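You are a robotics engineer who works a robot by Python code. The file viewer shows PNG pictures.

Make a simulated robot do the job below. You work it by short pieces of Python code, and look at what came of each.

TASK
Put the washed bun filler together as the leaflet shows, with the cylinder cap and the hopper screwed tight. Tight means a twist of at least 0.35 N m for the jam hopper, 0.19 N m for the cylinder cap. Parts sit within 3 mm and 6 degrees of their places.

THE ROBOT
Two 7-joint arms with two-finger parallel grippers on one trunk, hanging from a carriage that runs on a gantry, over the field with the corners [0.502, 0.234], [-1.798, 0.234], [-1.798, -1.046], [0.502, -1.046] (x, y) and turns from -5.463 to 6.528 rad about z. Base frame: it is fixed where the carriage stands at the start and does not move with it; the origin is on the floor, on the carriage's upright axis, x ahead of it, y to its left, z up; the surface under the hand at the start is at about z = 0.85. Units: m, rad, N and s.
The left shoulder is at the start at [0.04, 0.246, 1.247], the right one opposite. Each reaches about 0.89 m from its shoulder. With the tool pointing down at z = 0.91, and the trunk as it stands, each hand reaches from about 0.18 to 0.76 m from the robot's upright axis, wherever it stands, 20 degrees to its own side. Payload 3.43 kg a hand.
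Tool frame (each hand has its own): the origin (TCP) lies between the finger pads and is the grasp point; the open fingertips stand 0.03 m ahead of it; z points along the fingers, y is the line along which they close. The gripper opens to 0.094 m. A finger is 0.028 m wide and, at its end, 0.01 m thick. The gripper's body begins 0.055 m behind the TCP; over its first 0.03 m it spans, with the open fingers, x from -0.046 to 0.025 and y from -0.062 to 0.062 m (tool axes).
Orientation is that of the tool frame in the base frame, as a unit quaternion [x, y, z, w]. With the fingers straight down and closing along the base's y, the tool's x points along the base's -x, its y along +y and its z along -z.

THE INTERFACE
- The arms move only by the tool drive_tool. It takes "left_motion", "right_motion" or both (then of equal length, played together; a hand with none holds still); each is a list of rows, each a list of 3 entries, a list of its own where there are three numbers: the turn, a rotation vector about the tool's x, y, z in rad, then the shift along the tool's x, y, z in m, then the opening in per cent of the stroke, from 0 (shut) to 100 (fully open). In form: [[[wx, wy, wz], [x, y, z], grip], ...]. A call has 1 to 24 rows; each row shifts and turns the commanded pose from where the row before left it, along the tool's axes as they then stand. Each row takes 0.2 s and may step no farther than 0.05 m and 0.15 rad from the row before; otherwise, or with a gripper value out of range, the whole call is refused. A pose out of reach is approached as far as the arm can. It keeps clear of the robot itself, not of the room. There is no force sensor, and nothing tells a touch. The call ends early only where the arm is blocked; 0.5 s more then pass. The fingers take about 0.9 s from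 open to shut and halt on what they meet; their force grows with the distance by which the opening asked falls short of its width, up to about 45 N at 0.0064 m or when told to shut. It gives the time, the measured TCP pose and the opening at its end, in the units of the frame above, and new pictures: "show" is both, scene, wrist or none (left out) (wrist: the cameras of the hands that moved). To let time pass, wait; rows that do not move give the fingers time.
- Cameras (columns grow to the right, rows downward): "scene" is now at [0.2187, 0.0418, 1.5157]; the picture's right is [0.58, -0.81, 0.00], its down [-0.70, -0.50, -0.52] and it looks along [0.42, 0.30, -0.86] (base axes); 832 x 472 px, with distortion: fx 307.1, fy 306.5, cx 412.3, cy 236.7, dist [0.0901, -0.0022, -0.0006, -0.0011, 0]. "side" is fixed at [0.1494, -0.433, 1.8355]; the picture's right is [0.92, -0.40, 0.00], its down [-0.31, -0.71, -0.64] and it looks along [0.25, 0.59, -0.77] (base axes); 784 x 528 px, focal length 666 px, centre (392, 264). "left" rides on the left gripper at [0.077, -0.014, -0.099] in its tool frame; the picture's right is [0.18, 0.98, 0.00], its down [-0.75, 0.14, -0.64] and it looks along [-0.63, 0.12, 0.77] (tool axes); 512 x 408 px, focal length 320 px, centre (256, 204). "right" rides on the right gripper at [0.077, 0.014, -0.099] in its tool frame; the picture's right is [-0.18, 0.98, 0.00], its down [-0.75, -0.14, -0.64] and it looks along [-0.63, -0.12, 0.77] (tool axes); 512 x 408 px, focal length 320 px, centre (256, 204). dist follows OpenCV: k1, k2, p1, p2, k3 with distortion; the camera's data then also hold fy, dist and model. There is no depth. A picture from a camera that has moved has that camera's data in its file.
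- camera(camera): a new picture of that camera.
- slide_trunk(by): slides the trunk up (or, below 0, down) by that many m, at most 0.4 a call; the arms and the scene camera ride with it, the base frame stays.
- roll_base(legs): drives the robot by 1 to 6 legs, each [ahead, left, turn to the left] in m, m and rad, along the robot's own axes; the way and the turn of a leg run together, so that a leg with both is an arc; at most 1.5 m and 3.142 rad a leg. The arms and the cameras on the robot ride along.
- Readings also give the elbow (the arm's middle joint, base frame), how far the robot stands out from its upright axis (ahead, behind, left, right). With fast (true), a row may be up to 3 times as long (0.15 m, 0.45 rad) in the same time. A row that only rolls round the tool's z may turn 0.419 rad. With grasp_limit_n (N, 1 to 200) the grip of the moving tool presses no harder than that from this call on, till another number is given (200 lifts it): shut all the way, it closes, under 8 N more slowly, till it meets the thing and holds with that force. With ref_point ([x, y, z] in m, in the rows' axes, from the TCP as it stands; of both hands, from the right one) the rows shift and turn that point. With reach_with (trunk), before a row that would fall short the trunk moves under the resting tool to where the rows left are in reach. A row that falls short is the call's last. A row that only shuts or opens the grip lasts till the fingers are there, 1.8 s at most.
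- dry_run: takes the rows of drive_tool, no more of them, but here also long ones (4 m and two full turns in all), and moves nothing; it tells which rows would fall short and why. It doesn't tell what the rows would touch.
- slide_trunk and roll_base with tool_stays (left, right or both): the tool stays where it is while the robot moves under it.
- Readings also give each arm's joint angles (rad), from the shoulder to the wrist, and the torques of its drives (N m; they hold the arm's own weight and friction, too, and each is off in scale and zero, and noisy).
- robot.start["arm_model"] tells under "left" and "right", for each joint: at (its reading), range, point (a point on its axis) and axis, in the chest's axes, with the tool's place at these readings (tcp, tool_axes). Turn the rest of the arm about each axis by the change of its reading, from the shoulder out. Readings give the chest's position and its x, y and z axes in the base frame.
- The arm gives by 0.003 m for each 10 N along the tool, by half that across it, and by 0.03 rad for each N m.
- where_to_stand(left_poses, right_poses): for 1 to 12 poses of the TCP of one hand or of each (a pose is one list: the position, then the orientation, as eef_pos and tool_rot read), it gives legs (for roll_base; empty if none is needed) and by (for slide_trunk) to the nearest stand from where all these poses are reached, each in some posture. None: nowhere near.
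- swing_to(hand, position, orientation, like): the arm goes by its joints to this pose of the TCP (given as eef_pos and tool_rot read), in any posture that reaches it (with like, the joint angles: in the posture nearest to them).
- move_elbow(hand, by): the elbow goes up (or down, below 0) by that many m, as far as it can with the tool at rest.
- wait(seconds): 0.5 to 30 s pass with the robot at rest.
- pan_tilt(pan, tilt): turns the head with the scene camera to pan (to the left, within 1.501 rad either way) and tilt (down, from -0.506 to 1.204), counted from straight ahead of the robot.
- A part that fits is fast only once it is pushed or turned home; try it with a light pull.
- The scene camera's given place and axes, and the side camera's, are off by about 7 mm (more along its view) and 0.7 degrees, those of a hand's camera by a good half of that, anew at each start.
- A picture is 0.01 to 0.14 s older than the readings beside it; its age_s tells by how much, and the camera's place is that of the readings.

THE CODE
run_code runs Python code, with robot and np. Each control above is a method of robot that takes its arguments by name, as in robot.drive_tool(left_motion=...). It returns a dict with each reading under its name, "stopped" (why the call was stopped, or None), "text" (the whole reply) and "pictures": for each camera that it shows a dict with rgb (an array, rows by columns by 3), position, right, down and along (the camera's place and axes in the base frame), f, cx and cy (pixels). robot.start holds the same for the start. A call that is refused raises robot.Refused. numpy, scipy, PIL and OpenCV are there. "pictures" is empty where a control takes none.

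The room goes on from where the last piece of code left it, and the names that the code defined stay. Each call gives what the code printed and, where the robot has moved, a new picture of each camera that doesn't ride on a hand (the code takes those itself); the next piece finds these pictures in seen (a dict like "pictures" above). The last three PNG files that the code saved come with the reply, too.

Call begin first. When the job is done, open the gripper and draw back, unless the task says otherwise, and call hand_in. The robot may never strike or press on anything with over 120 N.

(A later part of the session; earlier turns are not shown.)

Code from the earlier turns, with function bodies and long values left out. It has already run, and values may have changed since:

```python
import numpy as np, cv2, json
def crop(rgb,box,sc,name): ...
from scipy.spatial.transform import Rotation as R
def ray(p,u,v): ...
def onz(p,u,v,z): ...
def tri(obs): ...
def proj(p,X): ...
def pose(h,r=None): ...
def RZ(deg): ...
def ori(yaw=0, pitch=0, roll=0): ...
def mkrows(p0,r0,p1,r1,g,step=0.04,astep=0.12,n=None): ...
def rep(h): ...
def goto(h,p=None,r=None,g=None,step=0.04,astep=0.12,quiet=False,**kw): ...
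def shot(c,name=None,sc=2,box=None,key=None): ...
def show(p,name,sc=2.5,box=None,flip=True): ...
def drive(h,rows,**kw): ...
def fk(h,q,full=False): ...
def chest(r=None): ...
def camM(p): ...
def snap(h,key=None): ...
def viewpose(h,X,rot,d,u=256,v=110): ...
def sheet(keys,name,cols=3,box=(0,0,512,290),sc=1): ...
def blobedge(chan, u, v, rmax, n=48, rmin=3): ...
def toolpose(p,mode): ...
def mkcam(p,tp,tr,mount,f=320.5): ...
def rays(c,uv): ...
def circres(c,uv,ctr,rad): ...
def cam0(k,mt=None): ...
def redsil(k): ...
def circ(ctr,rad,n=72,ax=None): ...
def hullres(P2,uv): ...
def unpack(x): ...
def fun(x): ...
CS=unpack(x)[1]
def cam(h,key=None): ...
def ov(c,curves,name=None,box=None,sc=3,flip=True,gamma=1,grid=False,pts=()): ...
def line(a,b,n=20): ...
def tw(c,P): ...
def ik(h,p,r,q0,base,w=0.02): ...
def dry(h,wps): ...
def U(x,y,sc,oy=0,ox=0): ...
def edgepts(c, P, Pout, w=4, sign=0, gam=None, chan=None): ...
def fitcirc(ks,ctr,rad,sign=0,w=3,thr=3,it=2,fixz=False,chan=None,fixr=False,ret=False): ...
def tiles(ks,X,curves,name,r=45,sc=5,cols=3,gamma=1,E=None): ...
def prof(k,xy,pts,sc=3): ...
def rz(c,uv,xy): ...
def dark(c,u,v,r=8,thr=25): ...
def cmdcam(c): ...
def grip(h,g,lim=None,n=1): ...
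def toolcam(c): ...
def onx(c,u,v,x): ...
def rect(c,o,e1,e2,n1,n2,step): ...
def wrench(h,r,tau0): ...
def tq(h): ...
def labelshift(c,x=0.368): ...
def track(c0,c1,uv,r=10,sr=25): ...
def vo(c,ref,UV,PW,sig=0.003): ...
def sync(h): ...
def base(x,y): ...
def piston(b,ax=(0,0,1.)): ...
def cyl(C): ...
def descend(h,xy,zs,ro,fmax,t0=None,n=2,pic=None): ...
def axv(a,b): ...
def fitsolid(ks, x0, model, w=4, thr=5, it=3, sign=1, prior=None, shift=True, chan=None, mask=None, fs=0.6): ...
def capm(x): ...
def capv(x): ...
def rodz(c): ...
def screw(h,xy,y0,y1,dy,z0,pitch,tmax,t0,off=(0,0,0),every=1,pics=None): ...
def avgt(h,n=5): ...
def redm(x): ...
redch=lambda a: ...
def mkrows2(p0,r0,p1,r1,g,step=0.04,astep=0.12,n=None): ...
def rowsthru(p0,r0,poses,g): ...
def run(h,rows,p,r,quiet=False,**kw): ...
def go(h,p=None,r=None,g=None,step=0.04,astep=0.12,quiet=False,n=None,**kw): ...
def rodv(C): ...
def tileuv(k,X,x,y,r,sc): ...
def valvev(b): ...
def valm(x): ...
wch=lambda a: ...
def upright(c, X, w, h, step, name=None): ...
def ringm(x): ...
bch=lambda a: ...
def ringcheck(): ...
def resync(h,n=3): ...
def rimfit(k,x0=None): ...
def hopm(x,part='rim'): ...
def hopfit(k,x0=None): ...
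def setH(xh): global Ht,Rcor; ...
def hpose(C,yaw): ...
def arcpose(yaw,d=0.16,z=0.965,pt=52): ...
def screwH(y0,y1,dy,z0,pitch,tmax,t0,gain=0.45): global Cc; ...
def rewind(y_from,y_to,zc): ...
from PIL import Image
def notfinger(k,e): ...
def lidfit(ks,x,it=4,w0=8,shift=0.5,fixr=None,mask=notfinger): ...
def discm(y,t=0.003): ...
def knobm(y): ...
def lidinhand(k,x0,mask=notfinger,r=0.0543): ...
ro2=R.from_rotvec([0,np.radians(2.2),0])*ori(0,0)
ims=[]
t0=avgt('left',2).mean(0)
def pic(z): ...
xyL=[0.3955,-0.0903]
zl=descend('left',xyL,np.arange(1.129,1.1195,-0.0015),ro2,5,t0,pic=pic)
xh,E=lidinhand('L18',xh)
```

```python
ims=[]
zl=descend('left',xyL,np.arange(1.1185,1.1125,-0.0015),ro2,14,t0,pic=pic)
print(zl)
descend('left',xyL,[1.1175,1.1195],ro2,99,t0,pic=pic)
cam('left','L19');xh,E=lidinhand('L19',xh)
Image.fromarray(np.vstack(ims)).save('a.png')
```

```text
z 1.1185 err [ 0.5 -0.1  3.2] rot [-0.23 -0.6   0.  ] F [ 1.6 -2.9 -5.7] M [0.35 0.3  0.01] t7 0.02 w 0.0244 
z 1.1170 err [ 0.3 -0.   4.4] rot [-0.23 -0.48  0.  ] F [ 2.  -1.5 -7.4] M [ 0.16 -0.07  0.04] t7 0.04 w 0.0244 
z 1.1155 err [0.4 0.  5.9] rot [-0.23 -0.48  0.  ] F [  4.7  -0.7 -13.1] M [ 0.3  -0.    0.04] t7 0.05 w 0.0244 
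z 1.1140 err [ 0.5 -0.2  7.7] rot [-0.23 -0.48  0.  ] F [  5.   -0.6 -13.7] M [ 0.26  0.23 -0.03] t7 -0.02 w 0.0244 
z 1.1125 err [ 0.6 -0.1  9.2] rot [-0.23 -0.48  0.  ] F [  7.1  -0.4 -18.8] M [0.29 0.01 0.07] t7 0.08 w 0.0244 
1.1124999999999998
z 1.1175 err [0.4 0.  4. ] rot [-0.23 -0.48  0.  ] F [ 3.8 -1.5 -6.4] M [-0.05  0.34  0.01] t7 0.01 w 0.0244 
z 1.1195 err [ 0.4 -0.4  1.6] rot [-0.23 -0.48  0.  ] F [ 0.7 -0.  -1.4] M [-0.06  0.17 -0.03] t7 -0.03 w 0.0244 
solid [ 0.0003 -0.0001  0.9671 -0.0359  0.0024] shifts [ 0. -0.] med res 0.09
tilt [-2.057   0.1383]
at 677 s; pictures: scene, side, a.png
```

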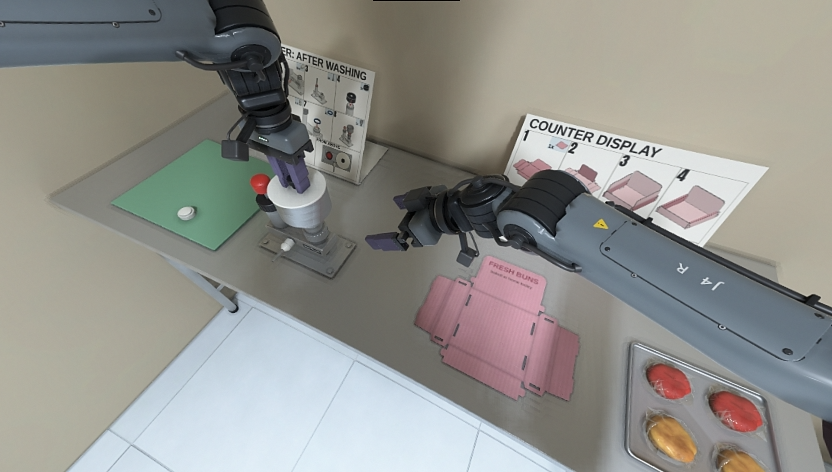

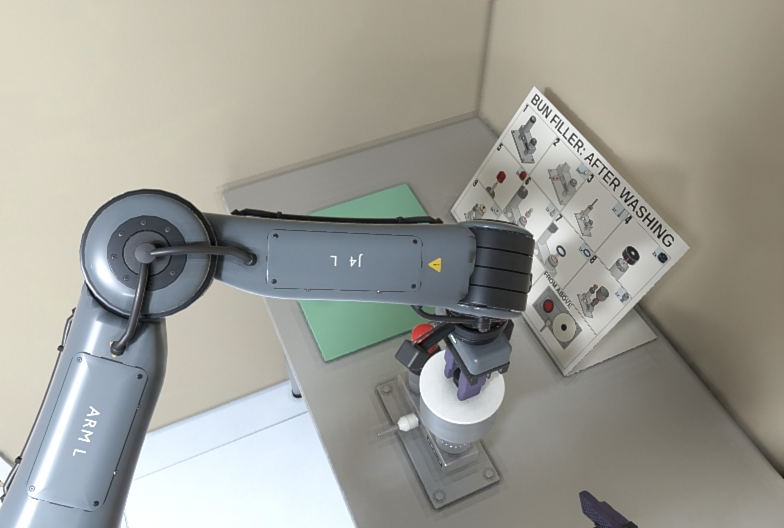

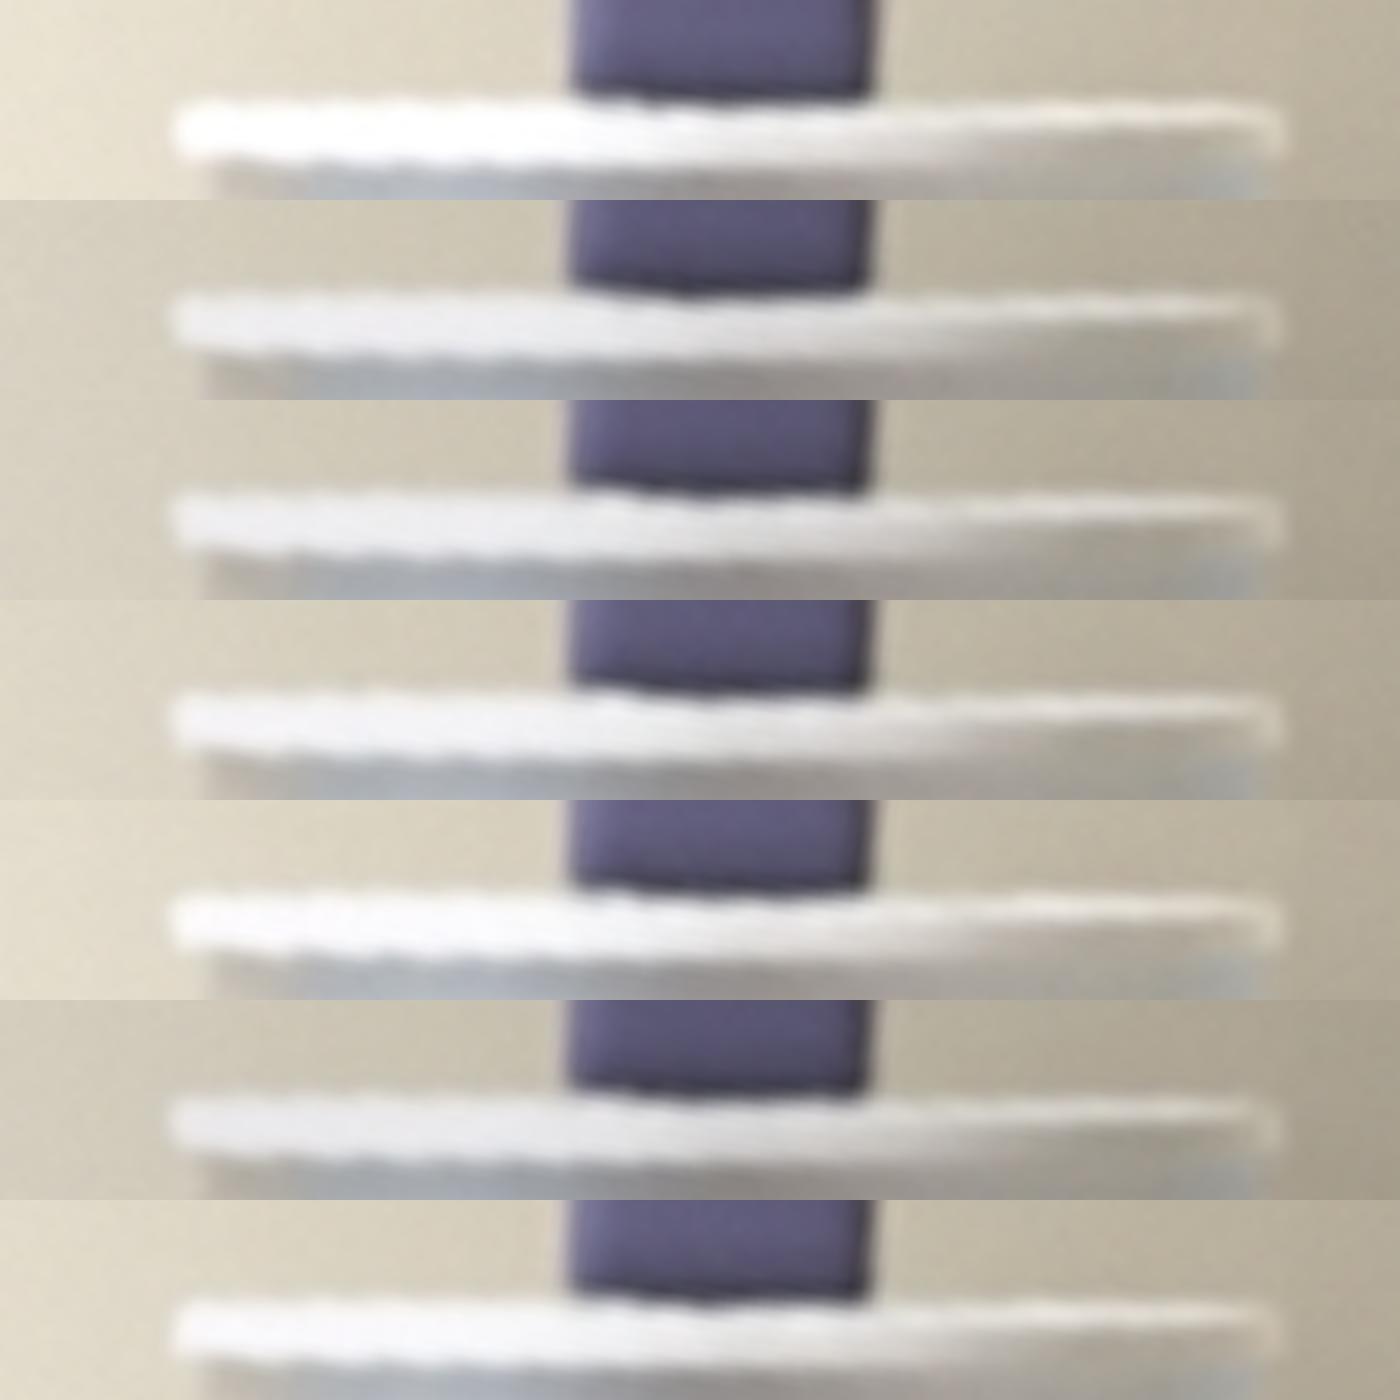

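```python
grip('left',55,n=3)
go('left',[0.3965,-0.088,1.165],ro2,step=0.012)
go('left',[0.38,-0.05,1.19],ori(0,0),g=100,step=0.02)
cam('left','F0');cam('right','F1')
go('right',*arcpose(90,0.28,1.05,53),quiet=True);cam('right','F2')
go('right',*arcpose(65,0.28,1.05,53),quiet=True)
print(dry('right',[arcpose(45,0.26,1.05,53)]))
go('right',*arcpose(45,0.26,1.05,53));cam('right','F3')
Image.fromarray(np.vstack([upright(CS[k],[0.3965,-0.0911,1.085],0.14,0.06,0.00015) for k in ('F1',)])).save('a.png')
Image.fromarray(np.hstack([upright(CS[k],[0.3965,-0.05,0.975],0.30,0.30,0.0004) for k in ('F2','F3')])).save('b.png')
Image.fromarray(CS['F0']['rgb'][::-1,::-1]).resize((1024,816)).save('c.png')
```

```text
grip left 0.0509 tq [17.52, 7.71, 5.0, -5.19, -0.31, -0.14, 0.01]
left cmd [ 0.3965 -0.088   1.165 ] err mm [ 0.3 -1.1 -0.1] deg [-0.23 -0.48  0.  ] w 0.0515 q [-0.64  2.49  0.53  1.47 -1.32  0.74  2.09]
left cmd [ 0.38 -0.05  1.19] err mm [-1.   0.7  0.4] deg [ 0.11 -0.35 -0.  ] w 0.0935 q [-0.51  2.46  0.39  1.49 -1.3   0.76  2.02]
every row is in reach
right cmd [ 0.2212 -0.2834  1.05  ] err mm [-1.1 -0.8  1.2] deg [0.11 0.14 0.3 ] w 0.0937 q [ 1.69 -0.16 -1.66  2.   -1.19 -0.84  2.85]
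at 684 s; pictures: scene, side, a.png, b.png, c.png
```

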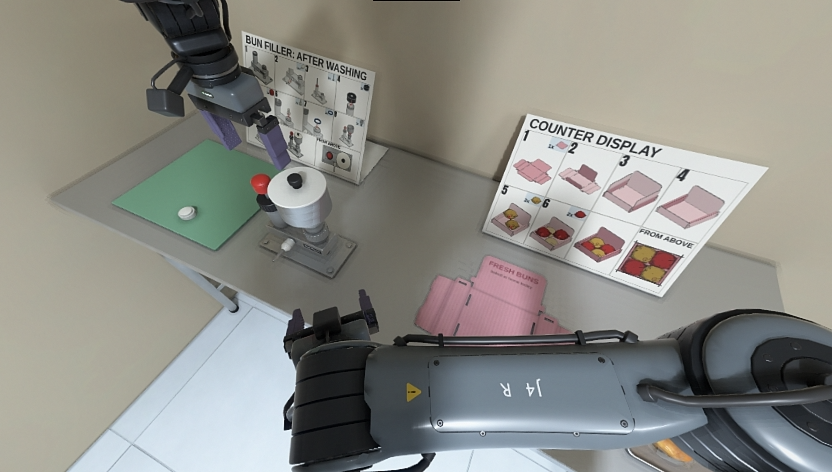

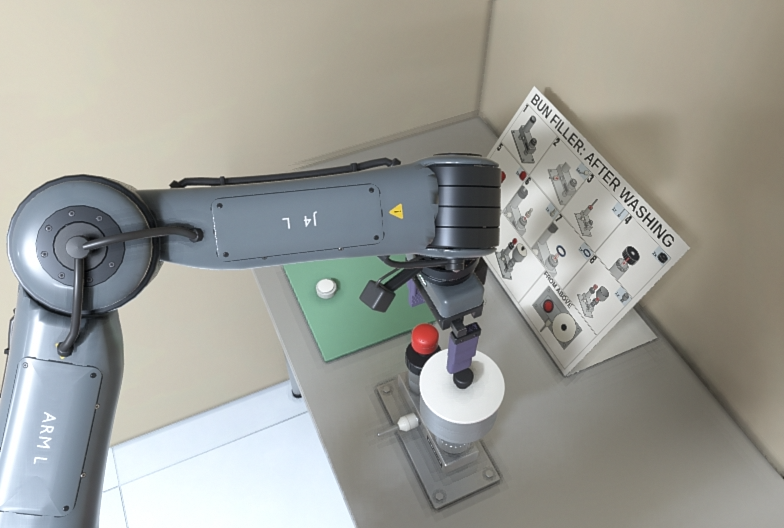

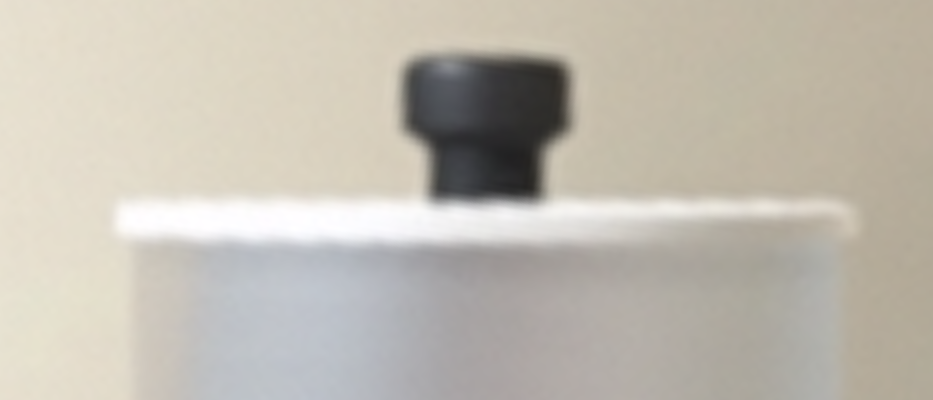

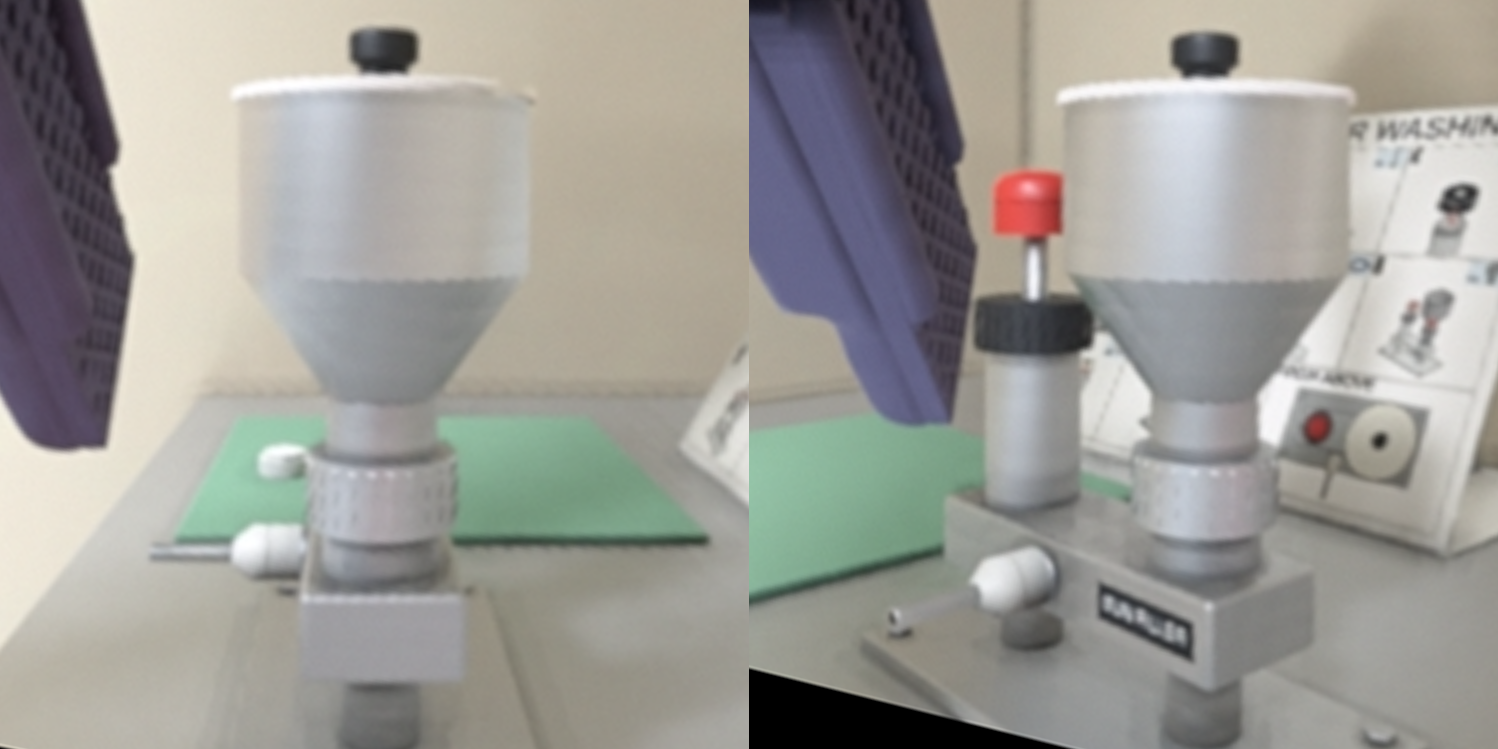

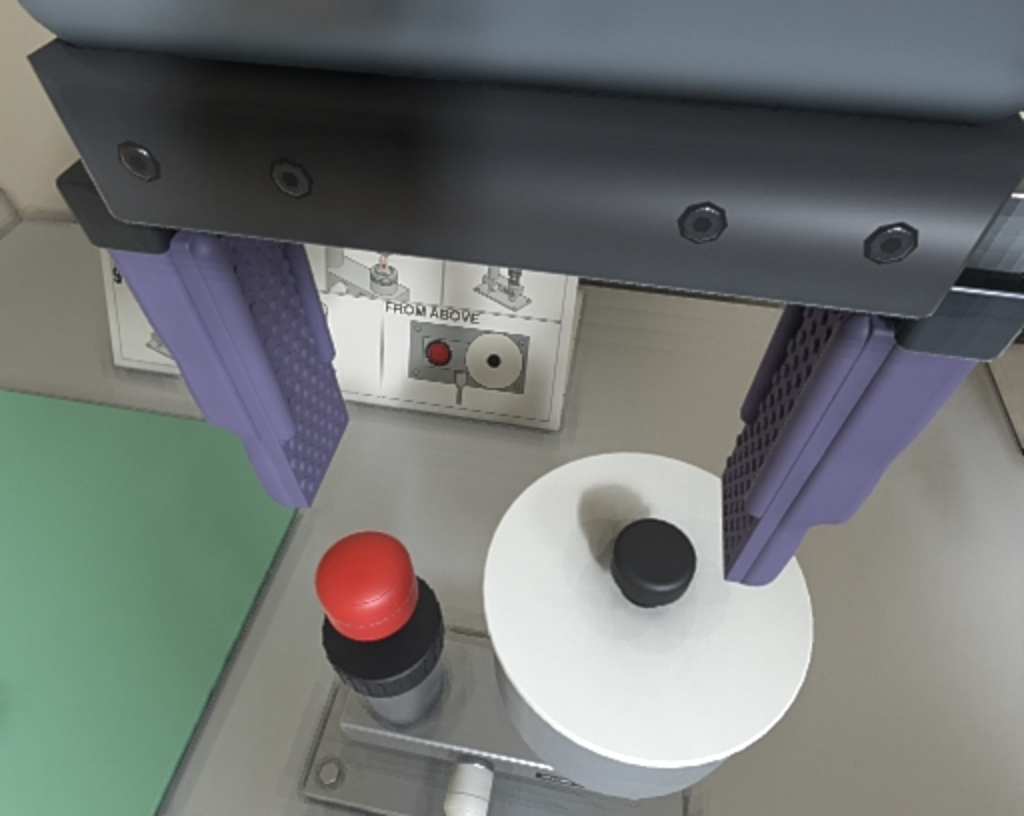

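```python
go('right',*arcpose(65,0.28,1.08,53),quiet=True)
go('right',[0.37,-0.45,1.14],ori(85,50),quiet=True);go('right',[0.33,-0.72,1.19],ori(30,15))
print(dry('left',[([0.33,0.10,1.21],ori(0,0))]))
go('left',[0.33,0.10,1.21],ori(0,0),step=0.03)
base(-0.22,-0.45)
robot.wait(seconds=2)
im=CS['L1']['rgb'][150:225,235:315][::-1,::-1]
im2=CS['L5']['rgb'][105:215,430:512][::-1,::-1]
Image.fromarray(im).resize((800,750),Image.BICUBIC).save('a.png')
r=robot.camera(camera='side');s=r['pictures']['side']['rgb']
Image.fromarray(s[230:520,290:680]).resize((1170,870),Image.BICUBIC).save('b.png')
print(r['left_gripper_width'],r['right_gripper_width'],r['left_eef_pos'],r['right_eef_pos'])
```

```text
right cmd [ 0.33 -0.72  1.19] err mm [1.4 0.5 1.1] deg [0.1  0.03 0.3 ] w 0.0937 q [ 2.42  0.86 -1.98  2.07 -1.32  0.44  2.27]
every row is in reach
left cmd [0.33 0.1  1.21] err mm [ 0.2 -0.3 -0.4] deg [-0.12 -0.35 -0.  ] w 0.0935 q [-0.42  2.43  0.04  1.25 -1.31  0.89  1.59]
base [-0.2206, -0.4501, 1.2477] [1.0, 0.0022, -0.0003] left [0.2299 0.1487 1.2103] elbow [-0.0482, 0.0163, 1.4695]
Traceback (most recent call last):
  File "code118", line 12, in <module>
    print(r['left_gripper_width'],r['right_gripper_width'],r['left_eef_pos'],r['right_eef_pos'])
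          ~^^^^^^^^^^^^^^^^^^^^^^
KeyError: 'left_gripper_width'
at 694 s; pictures: scene, side, a.png, b.png
```

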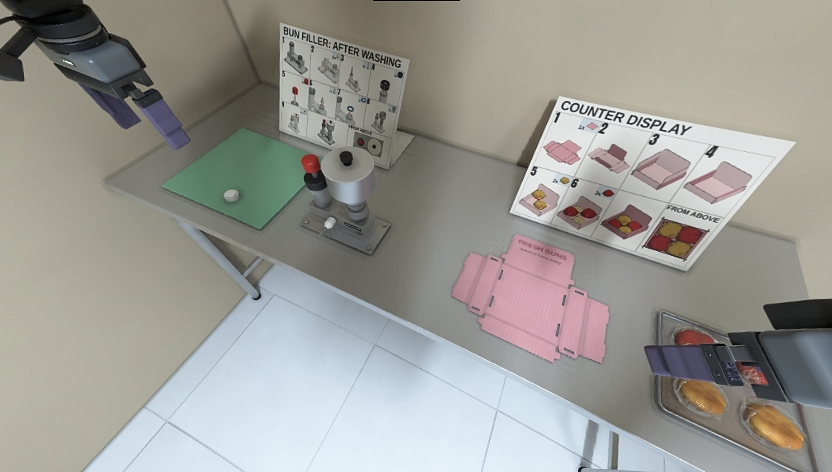

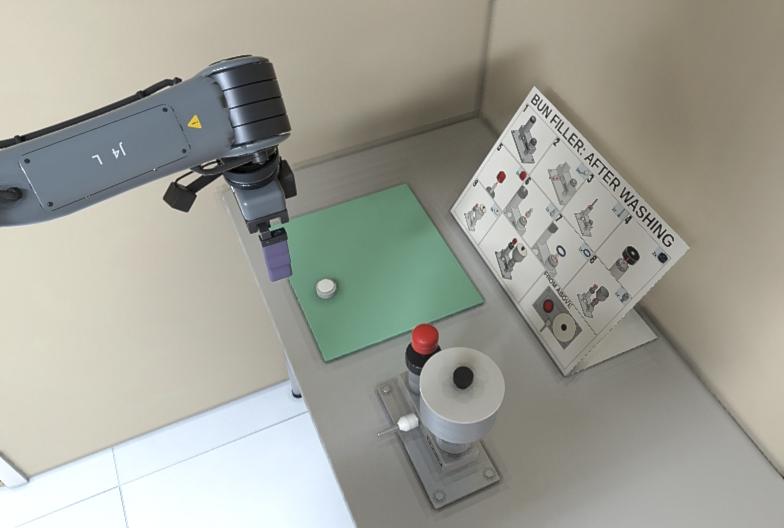

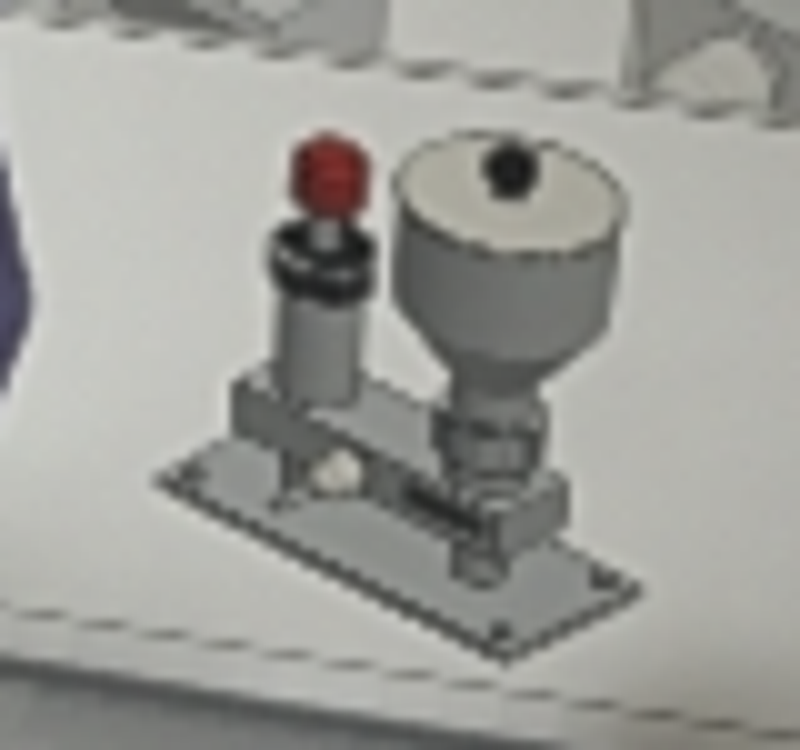

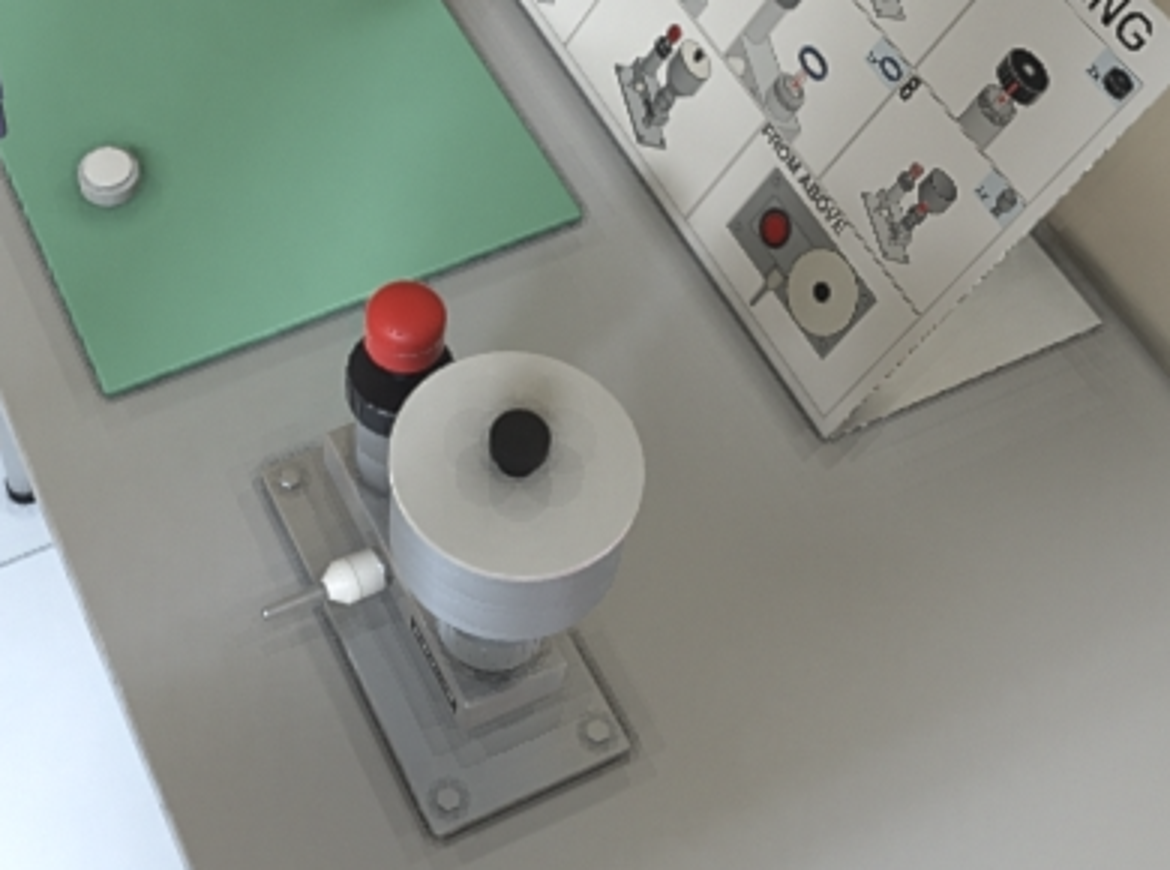

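Request:
hand_in()

```text
Handed in.
```

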